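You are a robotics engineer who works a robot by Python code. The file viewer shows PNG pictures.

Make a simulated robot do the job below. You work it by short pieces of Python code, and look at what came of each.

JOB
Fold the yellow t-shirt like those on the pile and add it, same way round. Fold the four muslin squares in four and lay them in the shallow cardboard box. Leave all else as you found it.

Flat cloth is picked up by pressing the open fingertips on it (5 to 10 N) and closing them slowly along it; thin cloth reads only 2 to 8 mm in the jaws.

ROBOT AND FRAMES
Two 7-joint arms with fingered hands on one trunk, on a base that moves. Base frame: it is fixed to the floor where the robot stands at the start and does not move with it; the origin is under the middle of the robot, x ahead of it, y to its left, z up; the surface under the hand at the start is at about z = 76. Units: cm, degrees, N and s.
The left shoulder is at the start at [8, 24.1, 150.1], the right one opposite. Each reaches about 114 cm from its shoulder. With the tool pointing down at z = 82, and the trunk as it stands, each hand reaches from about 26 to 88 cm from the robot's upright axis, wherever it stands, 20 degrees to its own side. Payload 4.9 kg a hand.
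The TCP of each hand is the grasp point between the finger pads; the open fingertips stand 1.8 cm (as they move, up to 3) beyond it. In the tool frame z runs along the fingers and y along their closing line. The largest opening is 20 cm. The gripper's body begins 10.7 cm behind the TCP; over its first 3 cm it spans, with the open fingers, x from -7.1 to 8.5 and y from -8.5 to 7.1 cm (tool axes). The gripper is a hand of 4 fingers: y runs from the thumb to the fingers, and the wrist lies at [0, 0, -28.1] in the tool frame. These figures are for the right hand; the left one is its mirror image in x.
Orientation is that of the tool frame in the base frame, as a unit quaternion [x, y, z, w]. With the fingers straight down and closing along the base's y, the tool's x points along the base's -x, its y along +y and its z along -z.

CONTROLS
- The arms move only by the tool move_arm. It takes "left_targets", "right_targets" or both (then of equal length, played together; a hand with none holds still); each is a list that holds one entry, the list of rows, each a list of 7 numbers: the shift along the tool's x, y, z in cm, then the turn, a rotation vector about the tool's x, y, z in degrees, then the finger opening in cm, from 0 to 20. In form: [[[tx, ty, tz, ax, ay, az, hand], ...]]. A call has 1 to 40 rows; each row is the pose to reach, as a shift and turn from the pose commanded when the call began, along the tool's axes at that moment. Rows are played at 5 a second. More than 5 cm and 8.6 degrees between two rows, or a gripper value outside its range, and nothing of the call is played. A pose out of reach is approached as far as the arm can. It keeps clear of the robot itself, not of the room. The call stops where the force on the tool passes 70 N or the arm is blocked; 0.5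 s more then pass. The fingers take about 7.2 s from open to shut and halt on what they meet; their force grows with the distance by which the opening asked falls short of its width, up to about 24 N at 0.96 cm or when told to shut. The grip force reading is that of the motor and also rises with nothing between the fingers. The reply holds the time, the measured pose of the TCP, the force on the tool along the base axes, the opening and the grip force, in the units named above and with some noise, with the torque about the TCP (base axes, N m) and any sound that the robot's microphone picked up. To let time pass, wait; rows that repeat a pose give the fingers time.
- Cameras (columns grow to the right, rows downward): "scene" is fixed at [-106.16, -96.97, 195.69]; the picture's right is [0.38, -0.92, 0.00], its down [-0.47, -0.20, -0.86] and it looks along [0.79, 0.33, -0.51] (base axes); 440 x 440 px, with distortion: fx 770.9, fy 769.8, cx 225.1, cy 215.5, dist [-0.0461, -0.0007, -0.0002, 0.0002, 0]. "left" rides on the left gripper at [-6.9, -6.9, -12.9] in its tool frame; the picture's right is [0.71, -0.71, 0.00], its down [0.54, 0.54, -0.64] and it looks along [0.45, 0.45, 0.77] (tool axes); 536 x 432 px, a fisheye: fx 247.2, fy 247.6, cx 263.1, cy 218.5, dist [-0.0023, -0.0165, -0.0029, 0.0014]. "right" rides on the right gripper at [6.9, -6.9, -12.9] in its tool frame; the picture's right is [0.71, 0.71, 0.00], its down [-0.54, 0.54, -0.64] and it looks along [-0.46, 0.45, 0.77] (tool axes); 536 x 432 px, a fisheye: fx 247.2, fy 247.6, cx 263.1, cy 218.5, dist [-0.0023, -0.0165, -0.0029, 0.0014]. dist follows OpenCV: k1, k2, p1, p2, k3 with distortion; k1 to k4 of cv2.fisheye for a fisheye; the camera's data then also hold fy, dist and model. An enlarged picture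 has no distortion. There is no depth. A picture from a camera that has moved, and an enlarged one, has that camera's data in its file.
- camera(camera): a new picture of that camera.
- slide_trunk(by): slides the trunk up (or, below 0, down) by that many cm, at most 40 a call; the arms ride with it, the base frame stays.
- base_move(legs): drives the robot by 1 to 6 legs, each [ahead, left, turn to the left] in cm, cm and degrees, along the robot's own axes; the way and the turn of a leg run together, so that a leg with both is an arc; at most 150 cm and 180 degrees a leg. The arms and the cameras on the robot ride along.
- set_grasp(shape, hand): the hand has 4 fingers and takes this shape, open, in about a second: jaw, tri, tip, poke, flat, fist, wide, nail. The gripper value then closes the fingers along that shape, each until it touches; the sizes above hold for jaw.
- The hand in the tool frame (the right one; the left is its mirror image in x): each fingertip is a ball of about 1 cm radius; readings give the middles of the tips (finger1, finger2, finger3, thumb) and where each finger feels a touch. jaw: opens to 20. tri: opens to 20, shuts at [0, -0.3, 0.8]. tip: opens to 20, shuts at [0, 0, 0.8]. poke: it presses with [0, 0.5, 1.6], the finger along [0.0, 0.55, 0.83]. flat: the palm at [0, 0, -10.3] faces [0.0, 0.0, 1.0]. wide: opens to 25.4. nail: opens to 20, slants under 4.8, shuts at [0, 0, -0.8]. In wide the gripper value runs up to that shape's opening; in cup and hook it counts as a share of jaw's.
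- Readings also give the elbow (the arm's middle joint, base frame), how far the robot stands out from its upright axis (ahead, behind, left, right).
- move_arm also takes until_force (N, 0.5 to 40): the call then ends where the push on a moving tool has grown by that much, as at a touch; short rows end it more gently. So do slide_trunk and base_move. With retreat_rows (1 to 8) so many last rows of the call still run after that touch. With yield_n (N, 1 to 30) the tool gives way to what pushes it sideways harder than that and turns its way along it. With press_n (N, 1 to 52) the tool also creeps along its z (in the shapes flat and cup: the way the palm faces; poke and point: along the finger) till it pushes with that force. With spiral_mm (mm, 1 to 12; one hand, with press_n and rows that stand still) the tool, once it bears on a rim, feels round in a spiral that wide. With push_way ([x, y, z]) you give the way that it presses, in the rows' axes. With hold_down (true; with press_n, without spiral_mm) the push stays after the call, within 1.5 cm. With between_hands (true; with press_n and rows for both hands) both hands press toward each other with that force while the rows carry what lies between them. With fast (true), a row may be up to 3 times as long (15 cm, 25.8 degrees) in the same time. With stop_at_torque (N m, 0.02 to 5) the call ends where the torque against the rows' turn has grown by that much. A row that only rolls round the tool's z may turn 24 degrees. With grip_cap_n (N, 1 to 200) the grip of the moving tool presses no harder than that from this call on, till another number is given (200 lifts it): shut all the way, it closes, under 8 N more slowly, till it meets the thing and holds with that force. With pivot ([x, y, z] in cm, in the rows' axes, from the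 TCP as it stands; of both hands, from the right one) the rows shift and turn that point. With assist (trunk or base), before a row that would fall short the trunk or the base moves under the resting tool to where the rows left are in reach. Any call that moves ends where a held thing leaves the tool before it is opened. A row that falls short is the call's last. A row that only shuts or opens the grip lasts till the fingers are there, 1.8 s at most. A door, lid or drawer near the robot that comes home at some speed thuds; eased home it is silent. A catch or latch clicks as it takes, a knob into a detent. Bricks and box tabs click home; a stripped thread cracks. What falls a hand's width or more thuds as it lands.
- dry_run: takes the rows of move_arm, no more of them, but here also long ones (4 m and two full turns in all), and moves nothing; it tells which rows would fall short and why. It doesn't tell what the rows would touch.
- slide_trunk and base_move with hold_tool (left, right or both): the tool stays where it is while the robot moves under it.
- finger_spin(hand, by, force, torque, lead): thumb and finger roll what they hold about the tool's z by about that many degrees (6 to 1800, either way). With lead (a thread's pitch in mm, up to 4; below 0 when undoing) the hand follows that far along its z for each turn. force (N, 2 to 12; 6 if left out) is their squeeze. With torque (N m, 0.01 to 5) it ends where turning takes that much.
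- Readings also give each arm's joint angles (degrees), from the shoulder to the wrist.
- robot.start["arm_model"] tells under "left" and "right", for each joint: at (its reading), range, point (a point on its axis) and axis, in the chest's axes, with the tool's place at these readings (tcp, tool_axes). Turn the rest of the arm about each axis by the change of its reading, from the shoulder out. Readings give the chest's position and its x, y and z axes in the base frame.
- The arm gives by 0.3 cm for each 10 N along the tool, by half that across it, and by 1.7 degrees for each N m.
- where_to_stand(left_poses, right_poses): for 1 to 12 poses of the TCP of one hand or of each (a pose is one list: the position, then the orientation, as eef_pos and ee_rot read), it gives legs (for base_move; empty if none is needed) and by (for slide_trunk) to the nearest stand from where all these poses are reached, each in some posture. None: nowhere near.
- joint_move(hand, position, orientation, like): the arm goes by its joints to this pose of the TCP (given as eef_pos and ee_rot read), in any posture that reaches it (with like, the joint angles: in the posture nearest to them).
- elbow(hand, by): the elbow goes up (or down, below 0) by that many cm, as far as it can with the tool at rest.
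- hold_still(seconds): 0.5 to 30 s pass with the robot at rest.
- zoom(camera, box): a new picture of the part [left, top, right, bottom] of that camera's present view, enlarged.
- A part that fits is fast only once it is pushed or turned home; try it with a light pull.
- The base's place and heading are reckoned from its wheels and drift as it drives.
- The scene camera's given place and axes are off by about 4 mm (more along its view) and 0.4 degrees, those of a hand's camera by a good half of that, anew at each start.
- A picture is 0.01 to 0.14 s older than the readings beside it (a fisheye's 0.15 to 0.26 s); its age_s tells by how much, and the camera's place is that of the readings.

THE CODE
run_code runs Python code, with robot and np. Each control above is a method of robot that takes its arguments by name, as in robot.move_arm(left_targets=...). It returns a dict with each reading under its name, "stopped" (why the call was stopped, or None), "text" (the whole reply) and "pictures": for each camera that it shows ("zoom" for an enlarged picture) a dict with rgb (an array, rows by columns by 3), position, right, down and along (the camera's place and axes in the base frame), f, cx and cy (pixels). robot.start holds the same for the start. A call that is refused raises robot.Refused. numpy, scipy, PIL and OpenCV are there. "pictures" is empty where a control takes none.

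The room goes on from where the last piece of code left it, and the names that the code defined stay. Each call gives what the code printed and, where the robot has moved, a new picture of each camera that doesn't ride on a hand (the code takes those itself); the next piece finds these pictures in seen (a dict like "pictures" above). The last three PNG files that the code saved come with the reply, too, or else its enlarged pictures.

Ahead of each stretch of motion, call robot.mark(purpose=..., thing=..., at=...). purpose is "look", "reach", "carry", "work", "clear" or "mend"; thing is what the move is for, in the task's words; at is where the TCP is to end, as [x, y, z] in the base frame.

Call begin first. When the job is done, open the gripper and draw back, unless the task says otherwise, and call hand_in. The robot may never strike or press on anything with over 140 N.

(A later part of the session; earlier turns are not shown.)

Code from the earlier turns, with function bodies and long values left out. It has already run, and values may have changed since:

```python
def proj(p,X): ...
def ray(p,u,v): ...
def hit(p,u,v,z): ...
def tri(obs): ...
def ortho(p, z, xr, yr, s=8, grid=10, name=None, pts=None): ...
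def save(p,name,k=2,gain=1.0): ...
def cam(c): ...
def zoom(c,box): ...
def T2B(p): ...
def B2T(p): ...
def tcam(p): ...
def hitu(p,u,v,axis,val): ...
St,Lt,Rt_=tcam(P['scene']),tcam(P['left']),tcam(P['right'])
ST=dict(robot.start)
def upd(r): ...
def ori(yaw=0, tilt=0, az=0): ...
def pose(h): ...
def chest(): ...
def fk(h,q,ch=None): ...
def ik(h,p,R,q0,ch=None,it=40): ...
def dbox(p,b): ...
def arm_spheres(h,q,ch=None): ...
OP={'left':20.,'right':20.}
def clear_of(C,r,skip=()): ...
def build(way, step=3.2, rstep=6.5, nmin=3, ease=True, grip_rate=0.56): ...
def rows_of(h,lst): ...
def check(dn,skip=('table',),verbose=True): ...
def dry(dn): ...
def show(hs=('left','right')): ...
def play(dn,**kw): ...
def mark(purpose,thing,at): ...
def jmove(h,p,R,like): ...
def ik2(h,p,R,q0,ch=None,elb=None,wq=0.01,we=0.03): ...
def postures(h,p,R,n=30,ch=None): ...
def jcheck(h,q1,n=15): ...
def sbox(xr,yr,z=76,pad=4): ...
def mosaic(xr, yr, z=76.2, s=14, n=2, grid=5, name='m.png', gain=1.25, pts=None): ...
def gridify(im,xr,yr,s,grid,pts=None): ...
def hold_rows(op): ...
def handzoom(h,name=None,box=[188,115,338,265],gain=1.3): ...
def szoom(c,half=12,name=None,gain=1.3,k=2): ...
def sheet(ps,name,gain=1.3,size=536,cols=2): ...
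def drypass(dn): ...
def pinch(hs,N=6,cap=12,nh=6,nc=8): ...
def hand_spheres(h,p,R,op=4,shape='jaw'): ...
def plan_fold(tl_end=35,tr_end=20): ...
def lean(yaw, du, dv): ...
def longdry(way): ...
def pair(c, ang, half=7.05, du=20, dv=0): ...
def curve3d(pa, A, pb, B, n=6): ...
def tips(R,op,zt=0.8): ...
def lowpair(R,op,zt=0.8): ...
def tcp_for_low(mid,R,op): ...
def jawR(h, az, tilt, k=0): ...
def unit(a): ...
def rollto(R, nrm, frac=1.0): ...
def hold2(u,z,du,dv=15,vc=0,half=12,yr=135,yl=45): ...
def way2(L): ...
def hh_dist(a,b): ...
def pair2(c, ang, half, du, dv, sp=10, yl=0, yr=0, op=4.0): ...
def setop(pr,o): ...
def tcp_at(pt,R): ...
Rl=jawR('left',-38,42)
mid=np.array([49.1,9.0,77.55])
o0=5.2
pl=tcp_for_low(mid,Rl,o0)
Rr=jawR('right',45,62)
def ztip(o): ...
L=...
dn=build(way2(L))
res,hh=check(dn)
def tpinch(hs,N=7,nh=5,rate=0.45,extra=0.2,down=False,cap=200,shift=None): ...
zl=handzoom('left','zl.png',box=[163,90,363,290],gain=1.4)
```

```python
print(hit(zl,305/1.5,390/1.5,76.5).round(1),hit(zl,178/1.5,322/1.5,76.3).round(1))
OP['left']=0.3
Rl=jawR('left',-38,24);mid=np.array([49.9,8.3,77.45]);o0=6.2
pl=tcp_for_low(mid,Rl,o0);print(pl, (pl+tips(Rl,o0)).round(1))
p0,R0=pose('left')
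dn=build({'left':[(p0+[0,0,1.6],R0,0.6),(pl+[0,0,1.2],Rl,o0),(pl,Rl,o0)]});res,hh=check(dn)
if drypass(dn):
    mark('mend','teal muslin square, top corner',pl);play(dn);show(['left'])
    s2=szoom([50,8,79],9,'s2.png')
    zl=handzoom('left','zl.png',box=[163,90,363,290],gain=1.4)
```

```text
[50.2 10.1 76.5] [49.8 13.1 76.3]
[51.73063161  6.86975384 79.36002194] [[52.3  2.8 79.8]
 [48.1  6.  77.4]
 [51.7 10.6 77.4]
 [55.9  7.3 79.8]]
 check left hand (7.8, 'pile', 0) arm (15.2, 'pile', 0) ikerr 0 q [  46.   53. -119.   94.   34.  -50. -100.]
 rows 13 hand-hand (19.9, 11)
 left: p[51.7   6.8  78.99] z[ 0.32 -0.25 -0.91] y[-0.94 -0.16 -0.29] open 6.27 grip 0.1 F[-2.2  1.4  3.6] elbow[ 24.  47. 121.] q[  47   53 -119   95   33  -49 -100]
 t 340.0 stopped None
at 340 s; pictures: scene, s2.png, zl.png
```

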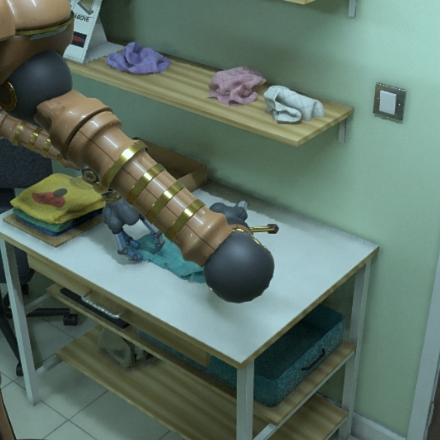

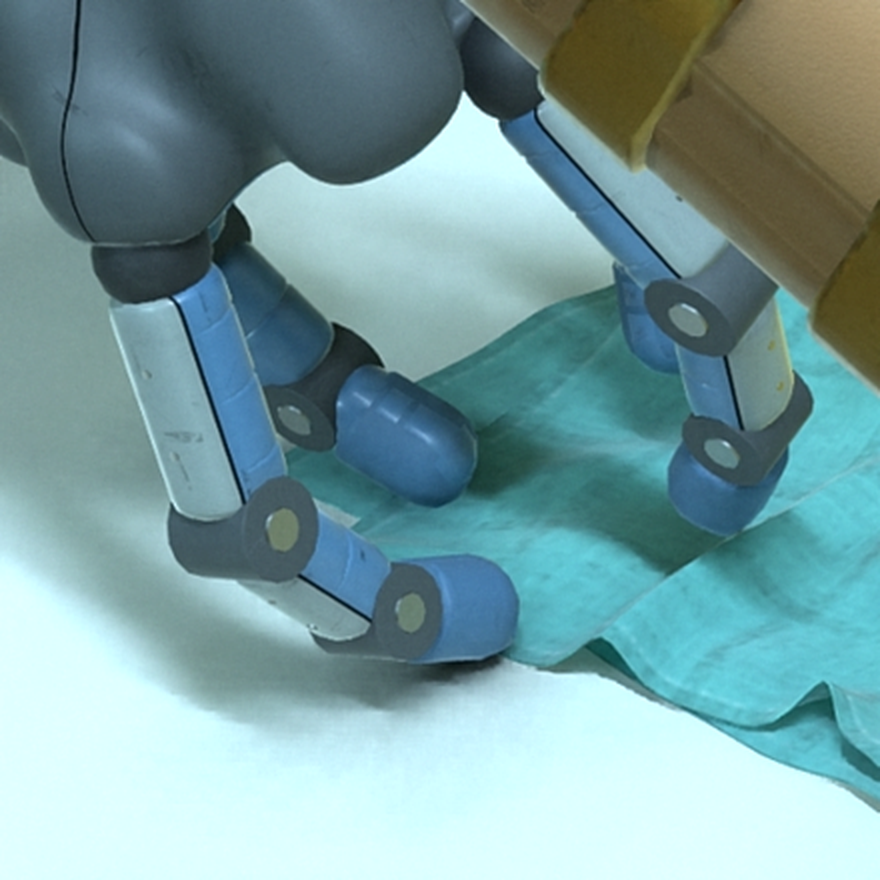

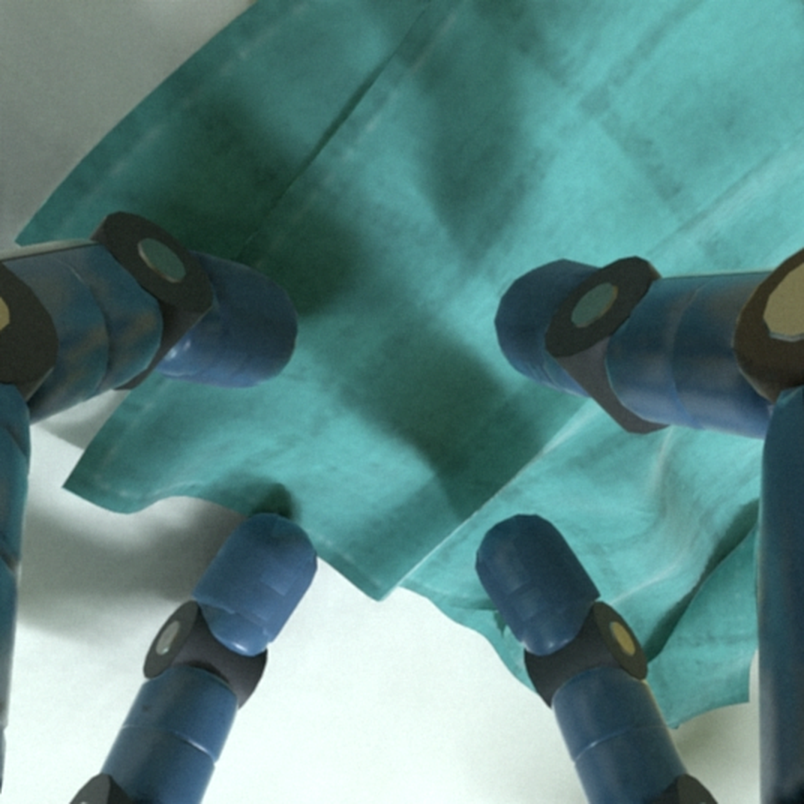

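```python
p0,R0=pose('left');sh=np.array([1.1,-0.2,0])
dn={'left':[(p0+[0.2,0,0.7],R0,o0),(p0+sh+[0,0,0.7],R0,o0),(p0+sh+[0,0,0.35],R0,o0)]}
play(dn);show(['left'])
pw=[float(x) for x in R0.inv().apply([0,0,-1])]
r=upd(robot.move_arm(left_targets=[hold_rows([o0]*5)],press_n=8,push_way=pw));show(['left'])
p,R=pose('left');print((p+R.apply(np.array(r['left_fingertips']))).round(2));print(r['text'])
zl=handzoom('left','zl.png',box=[163,90,363,290],gain=1.4)
```

```text
left: p[52.89  6.63 79.26] z[ 0.32 -0.25 -0.91] y[-0.94 -0.16 -0.29] open 6.21 grip 0.1 F[-1.4  3.1  0.4] elbow[ 25.  47. 122.] q[  45   54 -118   94   35  -49 -101]
 t 340.9 stopped None
 left: p[52.81  6.68 78.97] z[ 0.32 -0.25 -0.91] y[-0.95 -0.16 -0.29] open 6.21 grip 0.1 F[-2.1  2.6  8.8] elbow[ 25.  47. 122.] q[  45   54 -118   93   35  -49 -101]
 t 342.4 stopped None
[[52.86 10.26 77.18]
 [49.35  5.91 77.12]
 [53.34  2.61 79.33]
 [56.84  7.13 79.31]]
time: 342.4
left_eef_pos: [52.56, -8.41, 78.97]
left_ee_rot: [-0.633, 0.747, -0.206, -0.016]
left_ft_force: [-1.3, 3.1, 8.8]
left_mean force: [-1.32, 3.39, 5.87]
left_wrist_torque: [-0.12, 0.11, -0.11]
left_opening: 6.21
left_finger_force: 0.1
left_shape: jaw
left_fingertips: [[-3.93, -0.1, 0.77], [-0.04, 3.92, 0.78], [4.03, 0.03, 0.85], [-0.04, -3.98, 0.86]]
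left_joint angles: [45.2, 53.6, -118.4, 93.0, 34.9, -48.8, -100.8]
left_elbow: [36.8, 37.7, 121.9]
right_eef_pos: [42.13, -34.14, 96.03]
right_ee_rot: [-0.513, 0.686, -0.073, 0.511]
right_ft_force: [3.4, -1.9, 2.7]
right_mean force: [3.34, -1.93, 2.67]
right_wrist_torque: [0.01, 0.77, 0.6]
right_opening: 6.06
right_finger_force: 0.0
right_shape: jaw
right_fingertips: [[4.02, 0.02, 0.78], [-0.01, 3.91, 0.82], [-3.82, 0.01, 0.79], [0.02, -3.88, 0.74]]
right_joint angles: [86.6, 63.0, -130.6, 111.8, 52.6, -6.1, -141.3]
right_elbow: [-14.3, -60.6, 127.3]
left joints allow a turn about the tool's z of: [120.0, -330.0]
trunk travel left (down, up): [-51.7, 32.3]
robot x, y, heading: [-9.64, 3.23, -16.0]
stands out: [71.0, 30.0, 54.0, 72.0]
chest position: [-9.41, 2.83, 149.95]
chest axes: [[0.9604, -0.2786, -0.0028], [0.2786, 0.9604, 0.001], [0.0024, -0.0017, 1.0]]
at 342 s; pictures: scene, zl.png
```

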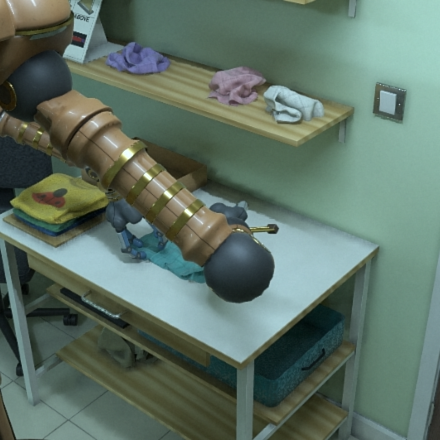

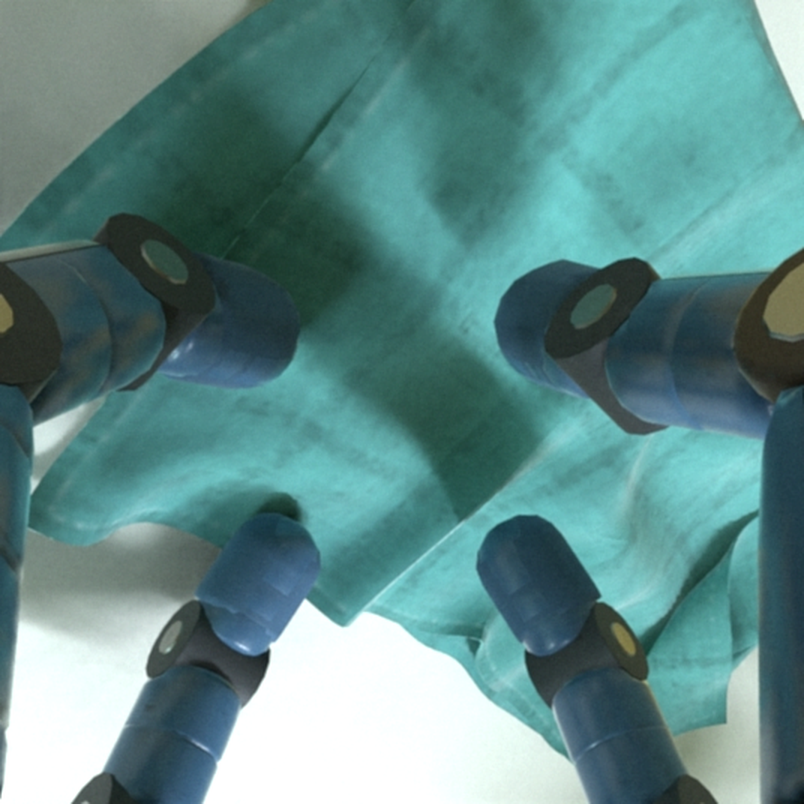

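```python
def ffrows(h,o_end,rate=0.45,extra=0.0):
    p,R=pose(h);mid=p+lowpair(R,OP[h],0.8);n=int(np.ceil((OP[h]-o_end)/rate))
    return [(mid-lowpair(R,o,0.8)-[0,0,extra*(i+1)/n],R,float(o)) for i,o in enumerate(np.linspace(OP[h],o_end,n+1)[1:])]
r=play({'left':ffrows('left',3.0)});show(['left'])
p,R=pose('left');print((p+R.apply(np.array(r['left_fingertips']))).round(2))
zl=handzoom('left','zl.png',box=[163,90,363,290],gain=1.4);s2=szoom([50,8,79],9,'s2.png')
```

```text
left: p[52.    7.27 78.22] z[ 0.32 -0.25 -0.91] y[-0.94 -0.16 -0.29] open 3.24 grip 8.1 F[-3.2  2.   1.9] elbow[ 24.  47. 121.] q[  47   53 -120   93   34  -48 -100]
 t 344.5 stopped None
[[52.08  9.11 77.16]
 [50.23  6.82 77.17]
 [52.32  5.25 78.37]
 [54.26  7.5  78.25]]
at 345 s; pictures: scene, zl.png, s2.png
```

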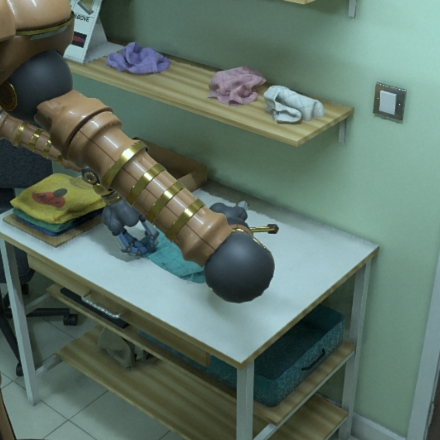

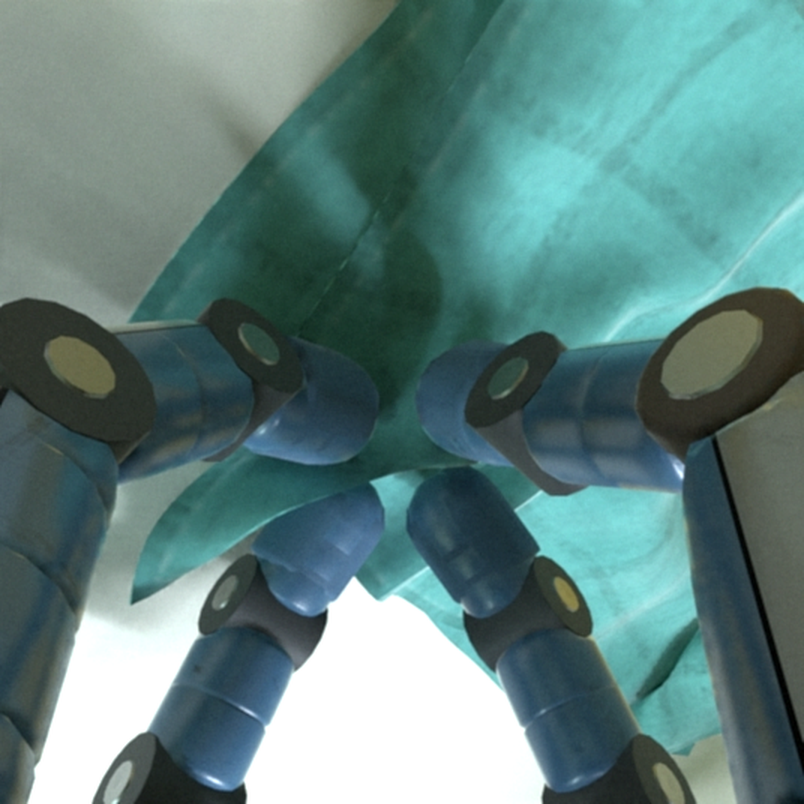

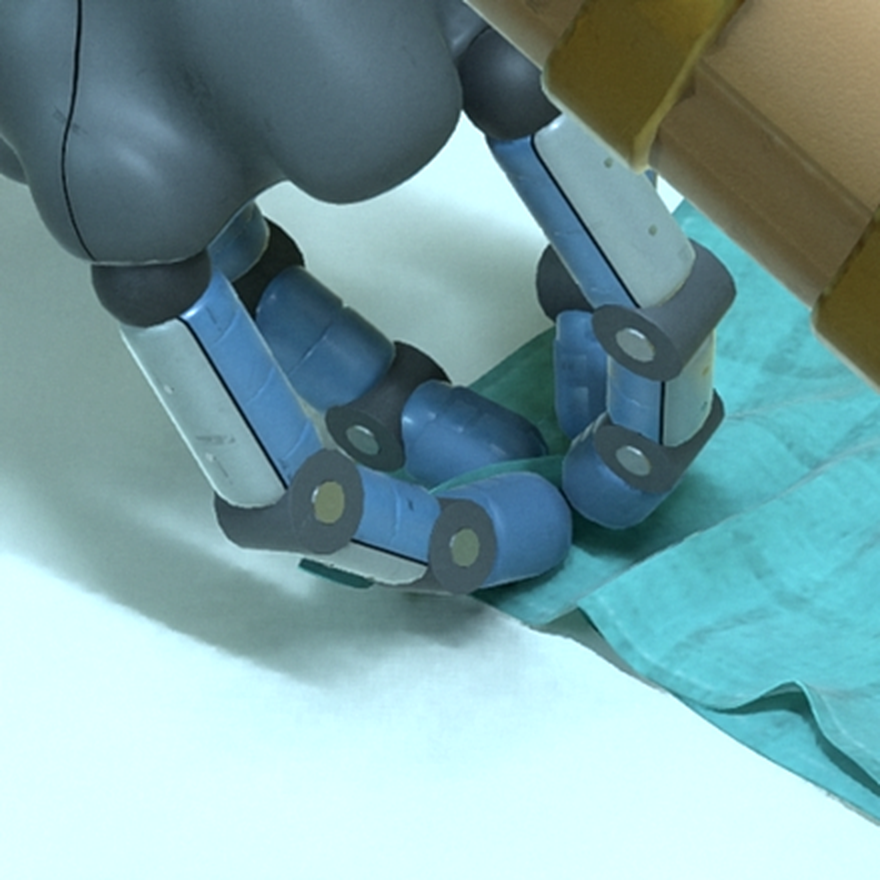

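```python
rows=ffrows('left',1.3,extra=0.2);rows+=[(rows[-1][0]+[0,0,-0.1],rows[-1][1],0.)]*2
r=play({'left':rows});show(['left']);print(r['left_fingertips'])
p0,R0=pose('left')
if not r['stopped']:
    dn=build({'left':[(p0+[0.5,-0.5,7],R0,0)]},step=2.4);mark('mend','teal muslin square, lift by its corner',p0+[0,0,7]);play(dn);show(['left'])
l1=tcam(cam('left'));save(l1,'l.png',1.5,1.3);s2=szoom([52,7,81],12,'s2.png')
```

```text
left: p[51.61  7.62 77.74] z[ 0.32 -0.25 -0.91] y[-0.94 -0.16 -0.29] open 2.16 grip 23.8 F[-2.2  1.7  3.7] elbow[ 24.  47. 121.] q[  47   53 -120   93   33  -48 -100]
 t 346.6 stopped None
[[-0.95, -0.43, 0.22], [0.2, 1.07, 0.23], [1.2, 0.1, 0.29], [0.02, -1.4, 0.4]]
 left: p[52.09  7.11 84.71] z[ 0.32 -0.25 -0.91] y[-0.94 -0.16 -0.29] open 2.07 grip 24.0 F[-2.   2.4 -0.7] elbow[ 25.  49. 124.] q[  48   58 -118  102   36  -54  -98]
 t 348.3 stopped None
at 348 s; pictures: scene, l.png, s2.png
```

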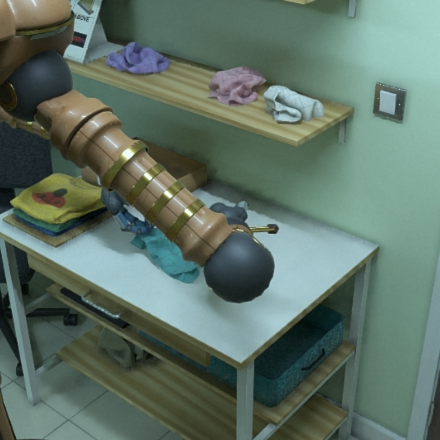

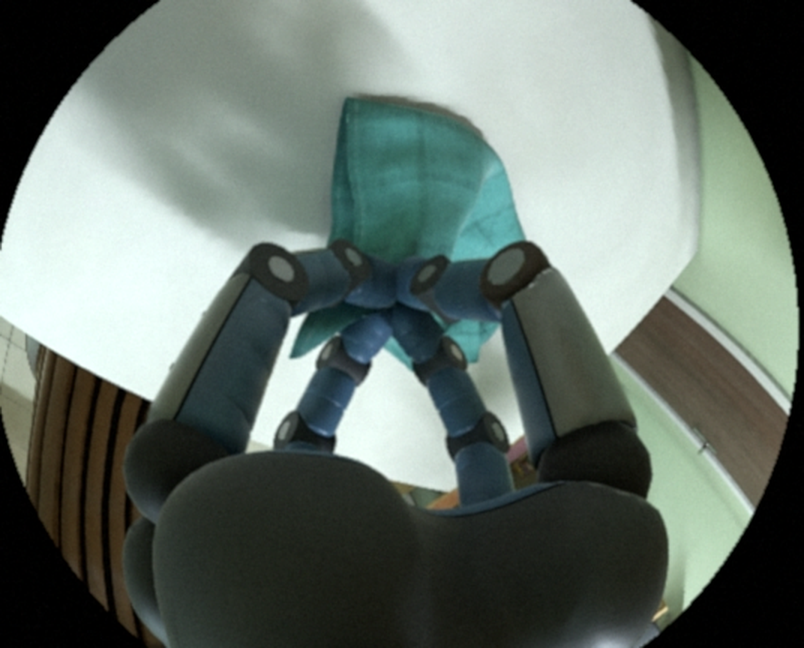

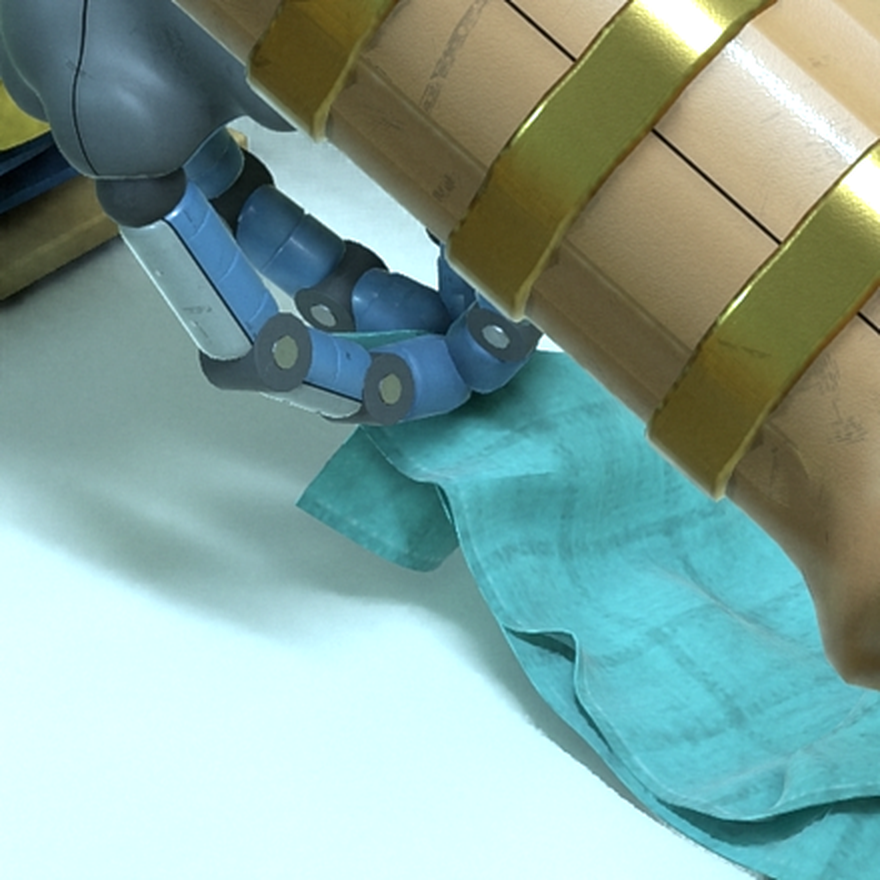

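```python
def hidden(X,qs=None):
    # margin by which the arms miss the scene camera's line of sight to X
    o=np.array(St['position']);d=unit(np.array(X)-o);Lx=np.linalg.norm(np.array(X)-o);m=99
    for h in ('left','right'):
        q=(qs or {}).get(h,ST[h+'_joint angles']);A,ra=arm_spheres(h,q);t=np.clip((A-o)@d,0,Lx)
        m=min(m,(np.linalg.norm(A-(o+t[:,None]*d),axis=1)-ra).min())
    return round(float(m),1)
print([hidden((u,v,z)) for u,v,z in [(54,4,92),(54,4,100),(56,6,100),(56,8,96),(52,8,104)]])
dn=build({'left':[((53,4,100),jawR('left',-38,30),0),((55,4,124),jawR('left',-38,40),0)]});check(dn)
if drypass(dn):
    mark('mend','teal muslin square, hang it up',(55,4,124));play(dn);show()
    s2=szoom([55,3,106],20,'s2.png');r1=tcam(cam('right'));save(r1,'r.png',2,1.3)
```

```text
[-4.8, -3.3, -2.6, -4.2, -3.9]
 check left hand (11.1, 'shelf', 8) arm (22.4, 'shelf', 0) ikerr 0 q [ 49.  76. -89. 129.  53. -70. -91.]
 rows 15 hand-hand (15.8, 3)
 left: p[ 54.95   4.06 123.94] z[ 0.51 -0.39 -0.77] y[-0.86 -0.23 -0.45] open 2.07 grip 23.6 F[-2.   2.7  0.2] elbow[ 29.  55. 139.] q[ 49  76 -88 130  53 -71 -91]
 right: p[ 50.04 -20.92  96.04] z[ 0.63  0.62 -0.47] y[-0.73  0.27 -0.62] open 6.06 grip 0.1 F[ 2.6 -2.6  3.4] elbow[  3. -62. 127.] q[  87   63 -131  112   53   -6 -141]
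 t 352.5 stopped None
at 353 s; pictures: scene, s2.png, r.png
```

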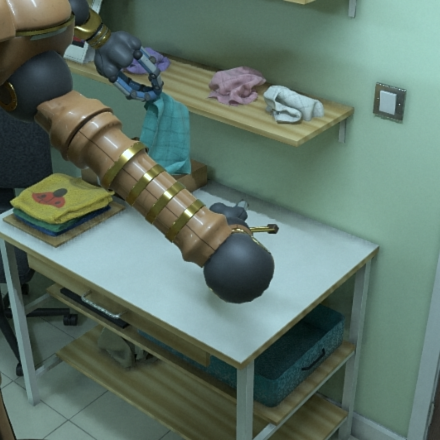

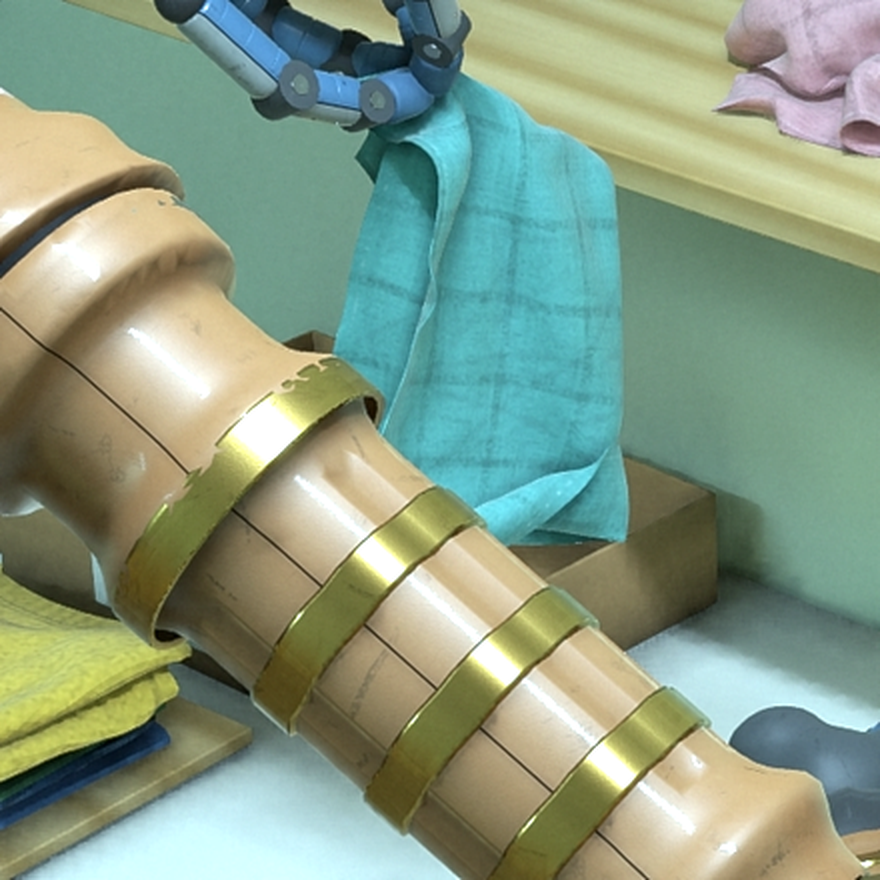

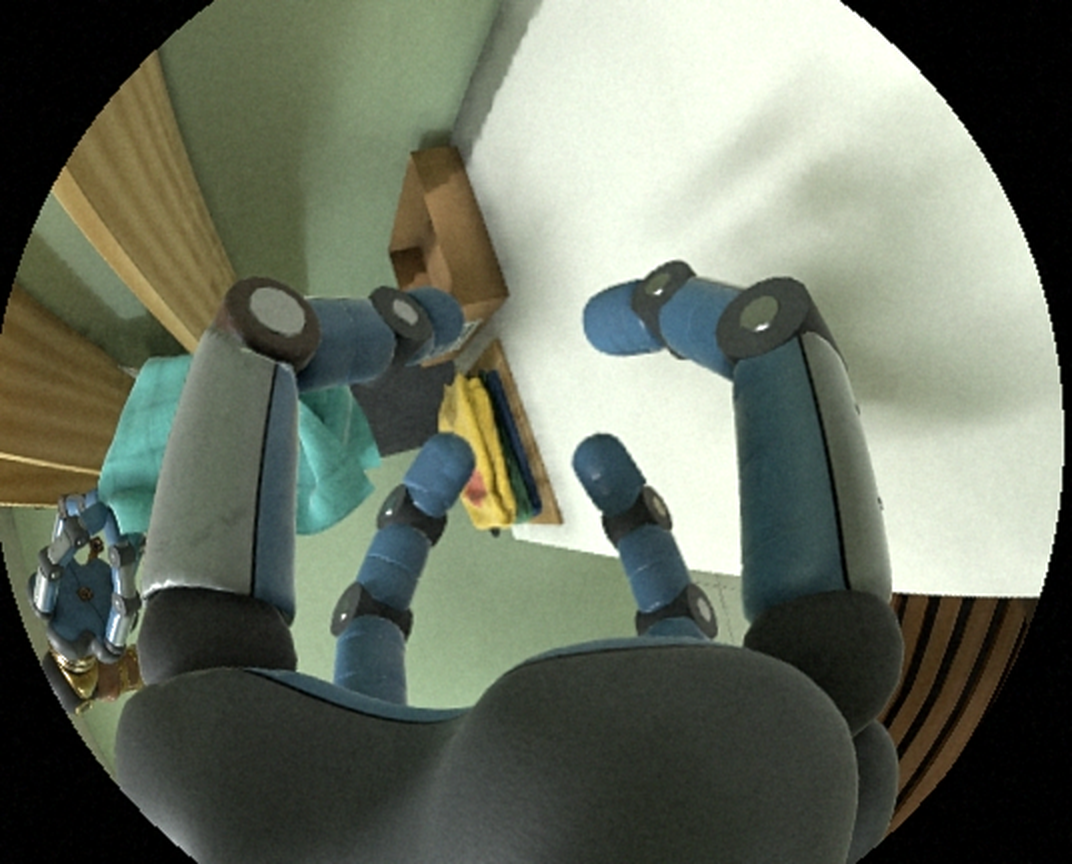

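```python
zr=handzoom('right','zr.png',box=[120,165,230,275],gain=1.3)
l1=tcam(cam('left'));save(l1,'l.png',1.5,1.3)
for a_ in [(380,467),(374,486)]:
    o,d=ray(r1,a_[0]/2,a_[1]/2);print([(o+d*t).round(1) for t in (30,34,38,42)])
```

```text
[array([ 50.8,  -6.1, 100. ]), array([51. , -2.1, 99.8]), array([51.3,  1.9, 99.5]), array([51.5,  5.8, 99.2])]
[array([ 49.8,  -6. , 100.7]), array([ 49.9,  -2. , 100.6]), array([ 50.1,   2. , 100.4]), array([ 50.2,   6. , 100.2])]
at 353 s; pictures: zr.png, l.png
```

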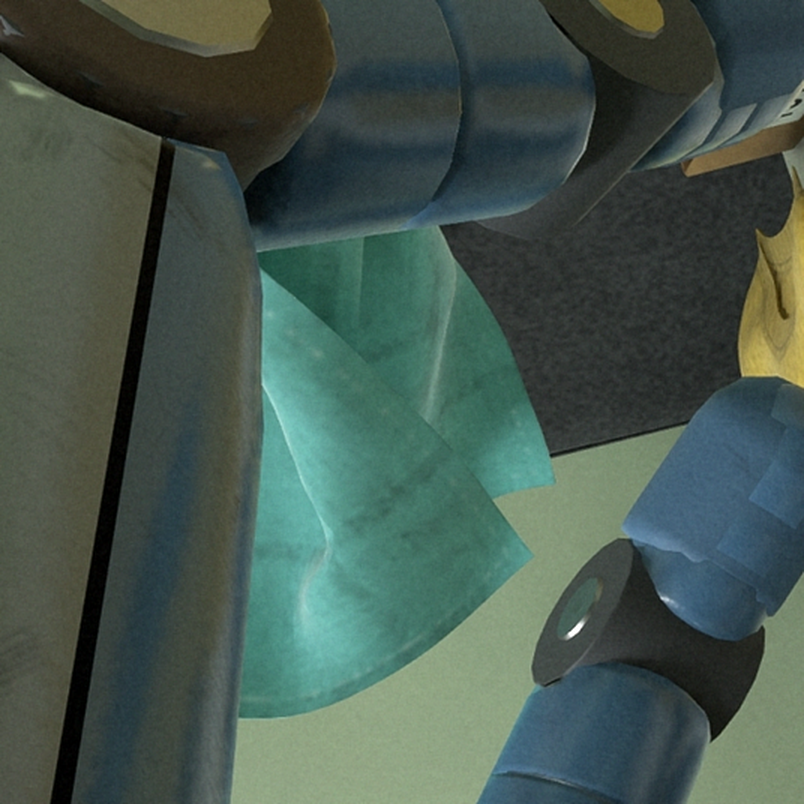

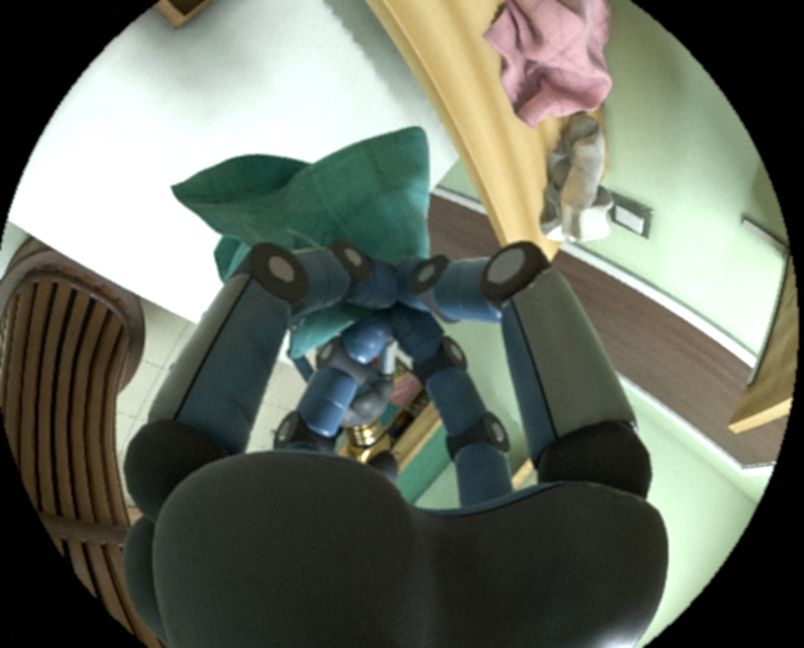

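```python
zl=handzoom('left','zl.png',box=[100,100,220,220],gain=1.5)
for a_ in [(532,556),(553,484),(240,715)]:
    o,d=ray(zr,a_[0]/1.5,a_[1]/1.5);P=[(o+d*t) for t in (30,34,38,42,46)];print([p.round(1) for p in P]);print((proj(zl,P)*1.5).round())
```

```text
[array([ 49.6,  -6. , 100.7]), array([ 49.7,  -2. , 100.6]), array([ 49.8,   2. , 100.4]), array([ 49.9,   6. , 100.2]), array([ 50.,  10., 100.])]
[[600. 628.]
 [499. 564.]
 [379. 487.]
 [233. 394.]
 [ 51. 278.]]
[array([50.7, -6.1, 99.9]), array([51. , -2.1, 99.7]), array([51.3,  1.9, 99.4]), array([51.5,  5.8, 99.1]), array([51.8,  9.8, 98.8])]
[[613. 591.]
 [517. 520.]
 [404. 435.]
 [266. 333.]
 [ 97. 207.]]
[array([ 48.6,  -6.3, 106.2]), array([ 48.6,  -2.3, 106.7]), array([ 48.5,   1.7, 107.3]), array([ 48.5,   5.6, 107.8]), array([ 48.5,   9.6, 108.4])]
[[664. 734.]
 [570. 690.]
 [452. 636.]
 [299. 566.]
 [ 96. 473.]]
at 353 s; pictures: zl.png
```

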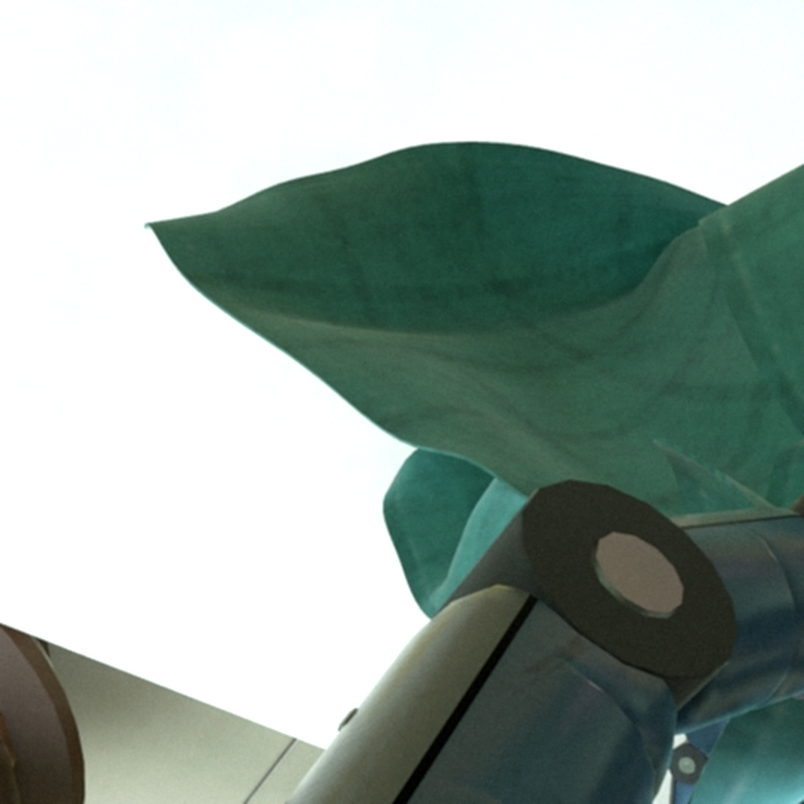

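```python
dn=build({'left':[((56,3,124),jawR('left',5,40),0)],'right':[((47,-17,103),jawR('right',48,75),6)]});check(dn)
if drypass(dn):
    mark('mend','teal muslin square, lowest corner',(47,-17,103));play(dn);show()
    r1=tcam(cam('right'));zr=handzoom('right','zr.png',box=[188,115,338,265],gain=1.3)
    zl=handzoom('left','zl.png',box=[100,100,220,220],gain=1.5);s2=szoom([56,0,103],14,'s2.png')
```

```text
check left hand (14.5, 'shelf', 8) arm (25.7, 'upshelf', 0) ikerr 0 q [  29.   73.  -86.  126.   37. -106.  -46.]
 check right hand (19.1, 'shelf', 0) arm (29.3, 'table', 0) ikerr 0 q [  88.   66. -135.  117.   52.    8. -142.]
 rows 9 hand-hand (20.7, 8)
 left: p[ 55.96   3.02 123.99] z[ 0.64  0.05 -0.76] y[-0.48 -0.75 -0.46] open 2.07 grip 23.8 F[-1.   3.1  1.1] elbow[ 37.  43. 138.] q[  30   75  -87  127   38 -105  -45]
 right: p[ 46.96 -17.03 102.97] z[ 0.65  0.72 -0.26] y[-0.65  0.33 -0.68] open 6.06 grip 0.1 F[ 3.4 -0.5  2.7] elbow[  2. -63. 129.] q[  88   66 -135  118   53    7 -144]
 t 355.4 stopped None
at 356 s; pictures: scene, zr.png, zl.png, s2.png
```

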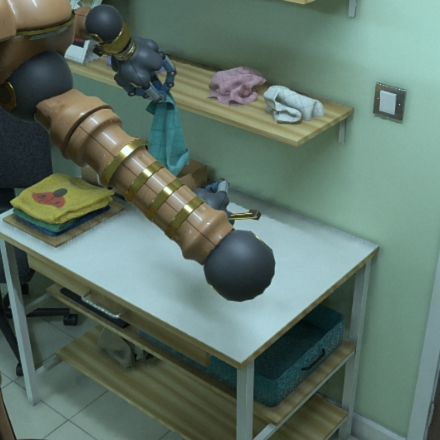

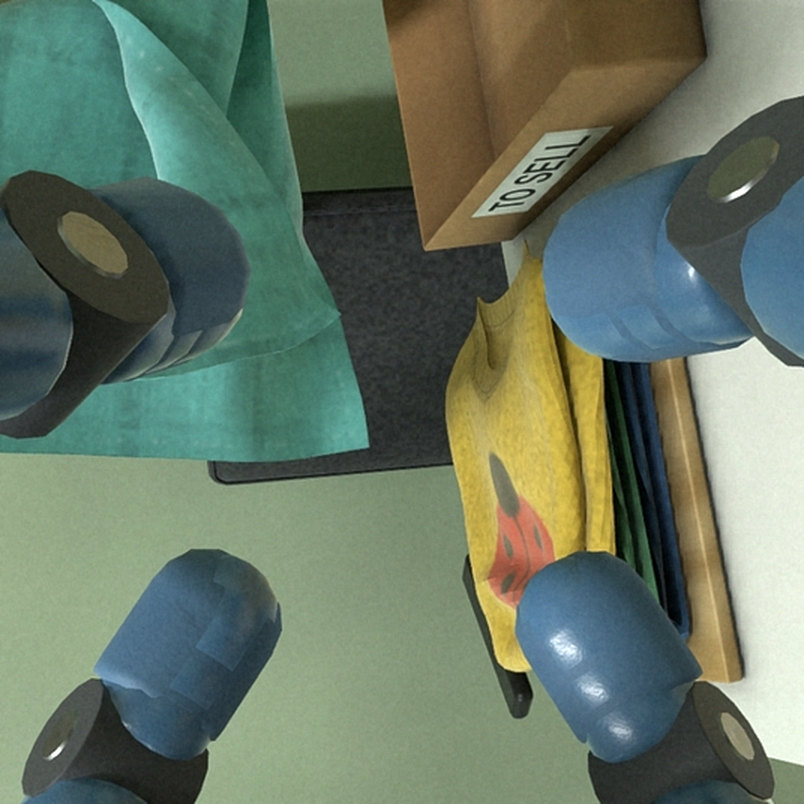

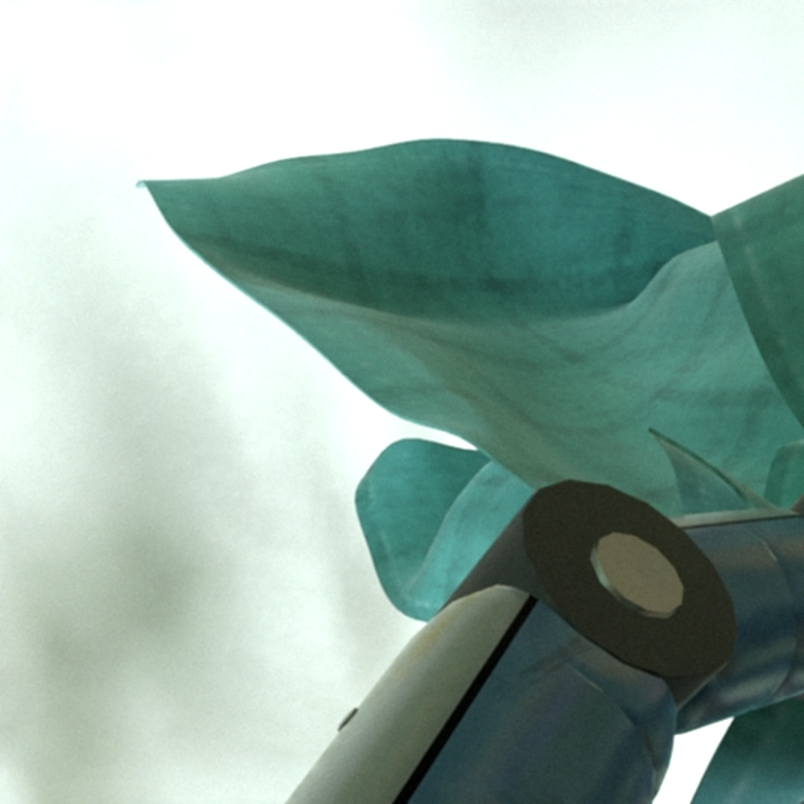

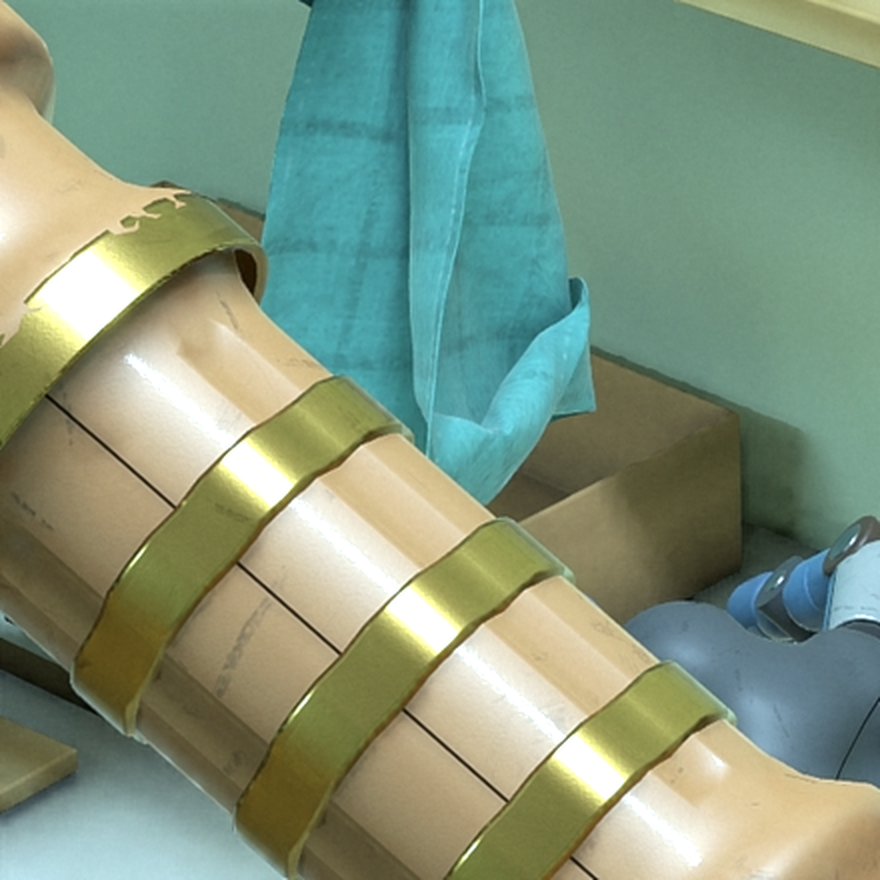

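```python
k=1.5
print('C1',tri([(zl,140/k,183/k),(zr,369/k,447/k)]))
for b_ in [(357,490),(380,448),(405,438),(385,590),(420,620)]: print('C2',b_,tri([(zl,b_[0]/k,b_[1]/k),(zr,340/k,314/k)]))
print('C1 hem up');curve3d(zr,np.array([(369,447),(320,453),(260,461),(150,458),(0,452)])/k,zl,np.array([(140,183),(180,238),(250,292),(330,360),(395,412),(470,445),(540,490)])/k,6)
print('C1 hem other');curve3d(zr,np.array([(369,447),(360,390),(343,320)])/k,zl,np.array([(140,183),(220,178),(300,158),(430,138),(560,160),(710,213)])/k,4)
print('C2 hem');curve3d(zr,np.array([(340,314),(330,345),(250,360),(130,380)])/k,zl,np.array([(380,448),(357,490),(365,540),(385,590),(420,620)])/k,5)
```

```text
C1 (array([50.6 ,  5.52, 98.84]), [0.24, 0.24])
C2 (357, 490) (array([ 53.08,  -1.99, 100.42]), [0.03, 0.03])
C2 (380, 448) (array([ 53.64,  -0.94, 100.29]), [0.34, 0.34])
C2 (405, 438) (array([ 54.  ,  -0.7 , 100.33]), [0.65, 0.65])
C2 (385, 590) (array([ 52.7 ,  -4.68, 100.98]), [0.27, 0.27])
C2 (420, 620) (array([ 52.89,  -5.58, 101.27]), [0.68, 0.68])
C1 hem up
[246. 298.] 0 (array([50.6 ,  5.52, 98.84]), [0.24, 0.24])
[197. 304.] 0 (array([ 50.53,   5.94, 101.19]), [0.05, 0.05])
[148. 307.] 19 (array([ 50.65,   5.37, 103.6 ]), [0.0, 0.0])
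[ 99. 305.] 39 (array([ 51.02,   5.02, 105.86]), [0.0, 0.0])
[ 49. 303.] 61 (array([ 51.39,   4.61, 108.02]), [0.0, 0.0])
[  0. 301.] 83 (array([ 51.74,   4.23, 110.09]), [0.01, 0.01])
C1 hem other
[246. 298.] 0 (array([50.6 ,  5.52, 98.84]), [0.24, 0.24])
[242. 270.] 12 (array([51.78,  5.48, 98.79]), [0.01, 0.01])
[235. 241.] 29 (array([53.21,  5.6 , 98.82]), [0.0, 0.0])
[229. 213.] 46 (array([54.69,  5.84, 98.86]), [0.02, 0.02])
C2 hem
[227. 209.] 36 (array([ 53.08,  -1.99, 100.42]), [0.03, 0.03])
[203. 233.] 36 (array([ 52.63,  -1.47, 101.5 ]), [0.28, 0.28])
[164. 240.] 36 (array([ 52.52,  -0.89, 102.97]), [0.12, 0.12])
[125. 247.] 29 (array([ 52.51,  -0.13, 104.46]), [0.0, 0.0])
[ 87. 253.] 115 (array([ 52.05,  -2.2 , 106.05]), [0.0, 0.0])
at 356 s; pictures: none, as the robot has not moved
```

```python
C1=np.array([50.6,5.55,98.8]);tg=C1+[1.6,0.0,1.7]
for az,tilt in [(15,70),(22,70),(28,70),(22,62),(28,62)]:
    R=jawR('right',az,tilt);zz=R.apply([0,0,1])
    dn=build({'right':[(tg-6.5*zz,R,5.4),(tg,R,5)]});print(az,tilt);check(dn);print(drypass(dn))
```

```text
15 70
 check right hand (17.4, 'shelf', 10) arm (30.6, 'table', 10) ikerr 0.3 q [  89.   17. -138.  114.  -39.  -48.  -82.]
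 rows 11 hand-hand (14.3, 6)
True
22 70
 check right hand (17.3, 'shelf', 10) arm (30.5, 'table', 10) ikerr 0.3 q [  91.   19. -137.  115.  -29.  -41.  -90.]
 rows 11 hand-hand (14.2, 7)
True
28 70
 check right hand (17.0, 'shelf', 10) arm (30.3, 'table', 10) ikerr 0.1 q [  95.   19. -137.  115.  -17.  -35. -103.]
 rows 11 hand-hand (14.0, 7)
True
22 62
 check right hand (16.9, 'shelf', 10) arm (31.2, 'table', 0) ikerr 0 q [ 100.   13. -140.  117.  -16.  -49. -108.]
 rows 11 hand-hand (12.5, 9)
True
28 62
 check right hand (16.5, 'shelf', 10) arm (31.1, 'table', 0) ikerr 0 q [ 104.   14. -140.  118.   -5.  -46. -119.]
 rows 11 hand-hand (12.1, 8)
True
at 356 s; pictures: scene
```

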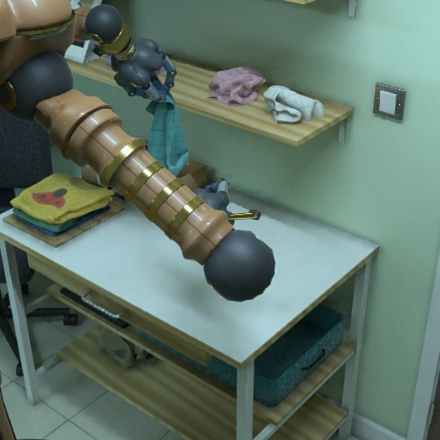

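```python
R=jawR('right',15,70);zz=R.apply([0,0,1])
dn=build({'right':[(tg-6.5*zz,R,5.2)]});check(dn)
if drypass(dn):
    mark('mend','teal muslin square, lowest corner',tg);play(dn);show(['right'])
    zr2=handzoom('right','zr.png',box=[188,100,338,250],gain=1.3);print(proj(zr2,[C1,tg])*1.5)
```

```text
check right hand (19.9, 'shelf', 0) arm (30.8, 'table', 0) ikerr 0.7 q [  90.   24. -146.  122.  -42.  -56.  -76.]
 rows 9 hand-hand (14.4, 7)
 right: p[ 46.29   4.01 102.68] z[ 0.91  0.25 -0.34] y[-0.42  0.62 -0.67] open 5.1 grip 0.1 F[ 1.  -2.7  2.1] elbow[  1. -39. 108.] q[  89   24 -146  123  -42  -56  -76]
 t 358.9 stopped None
[[515.48778605 408.00993724]
 [395.46513091 363.40130553]]
at 359 s; pictures: scene, zr.png
```

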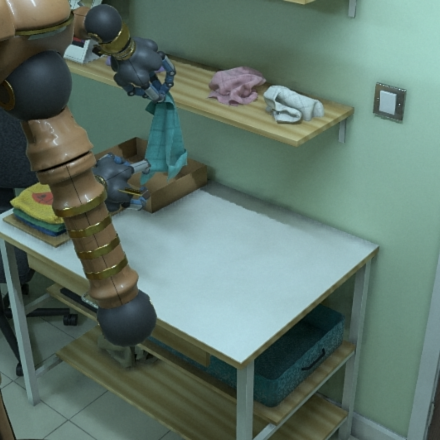

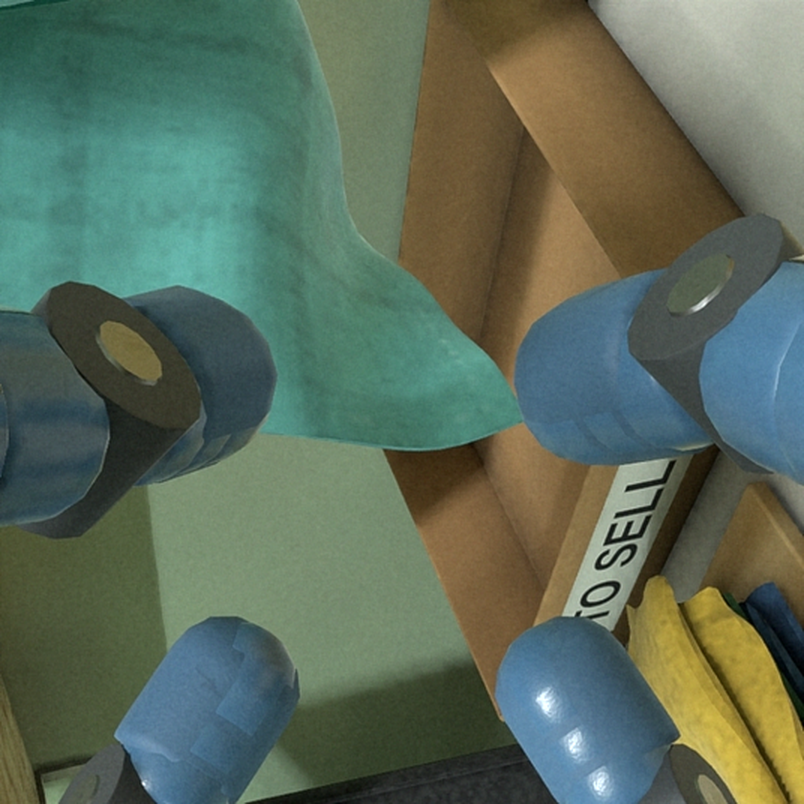

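```python
print(tri([(zr2,524/k,420/k),(zr,369/k,447/k),(zl,140/k,183/k)]))
tg=np.array([52.0,5.85,100.5])
dn=build({'right':[(tg,R,4.8)]});dn['right']+= [(tg,R,o) for o in (4.2,3.6,3.0,2.4,1.8,1.2,0.6,0)]
check(dn)
if drypass(dn):
    play(dn);show();z2=handzoom('right','zr.png',box=[188,100,338,250]);s2=szoom([53,4,103],10,'s2.png')
```

```text
(array([50.54,  5.6 , 98.77]), [0.18, 0.17, 0.33])
 check right hand (17.7, 'shelf', 3) arm (30.7, 'table', 3) ikerr 0 q [  87.   17. -137.  114.  -39.  -49.  -81.]
 rows 12 hand-hand (14.6, 0)
 left: p[ 55.98   3.14 123.99] z[ 0.64  0.05 -0.76] y[-0.48 -0.75 -0.46] open 2.07 grip 24.4 F[-0.8  2.1 -0.5] elbow[ 37.  43. 138.] q[  30   75  -87  127   38 -105  -45]
 right: p[ 51.98   5.77 100.51] z[ 0.91  0.25 -0.34] y[-0.42  0.62 -0.66] open 2.7 grip 23.9 F[-0.4 -2.4  2.4] elbow[  4. -36. 107.] q[  76   21 -131  114  -40  -53  -74]
 t 362.7 stopped None
at 363 s; pictures: scene, zr.png, s2.png
```

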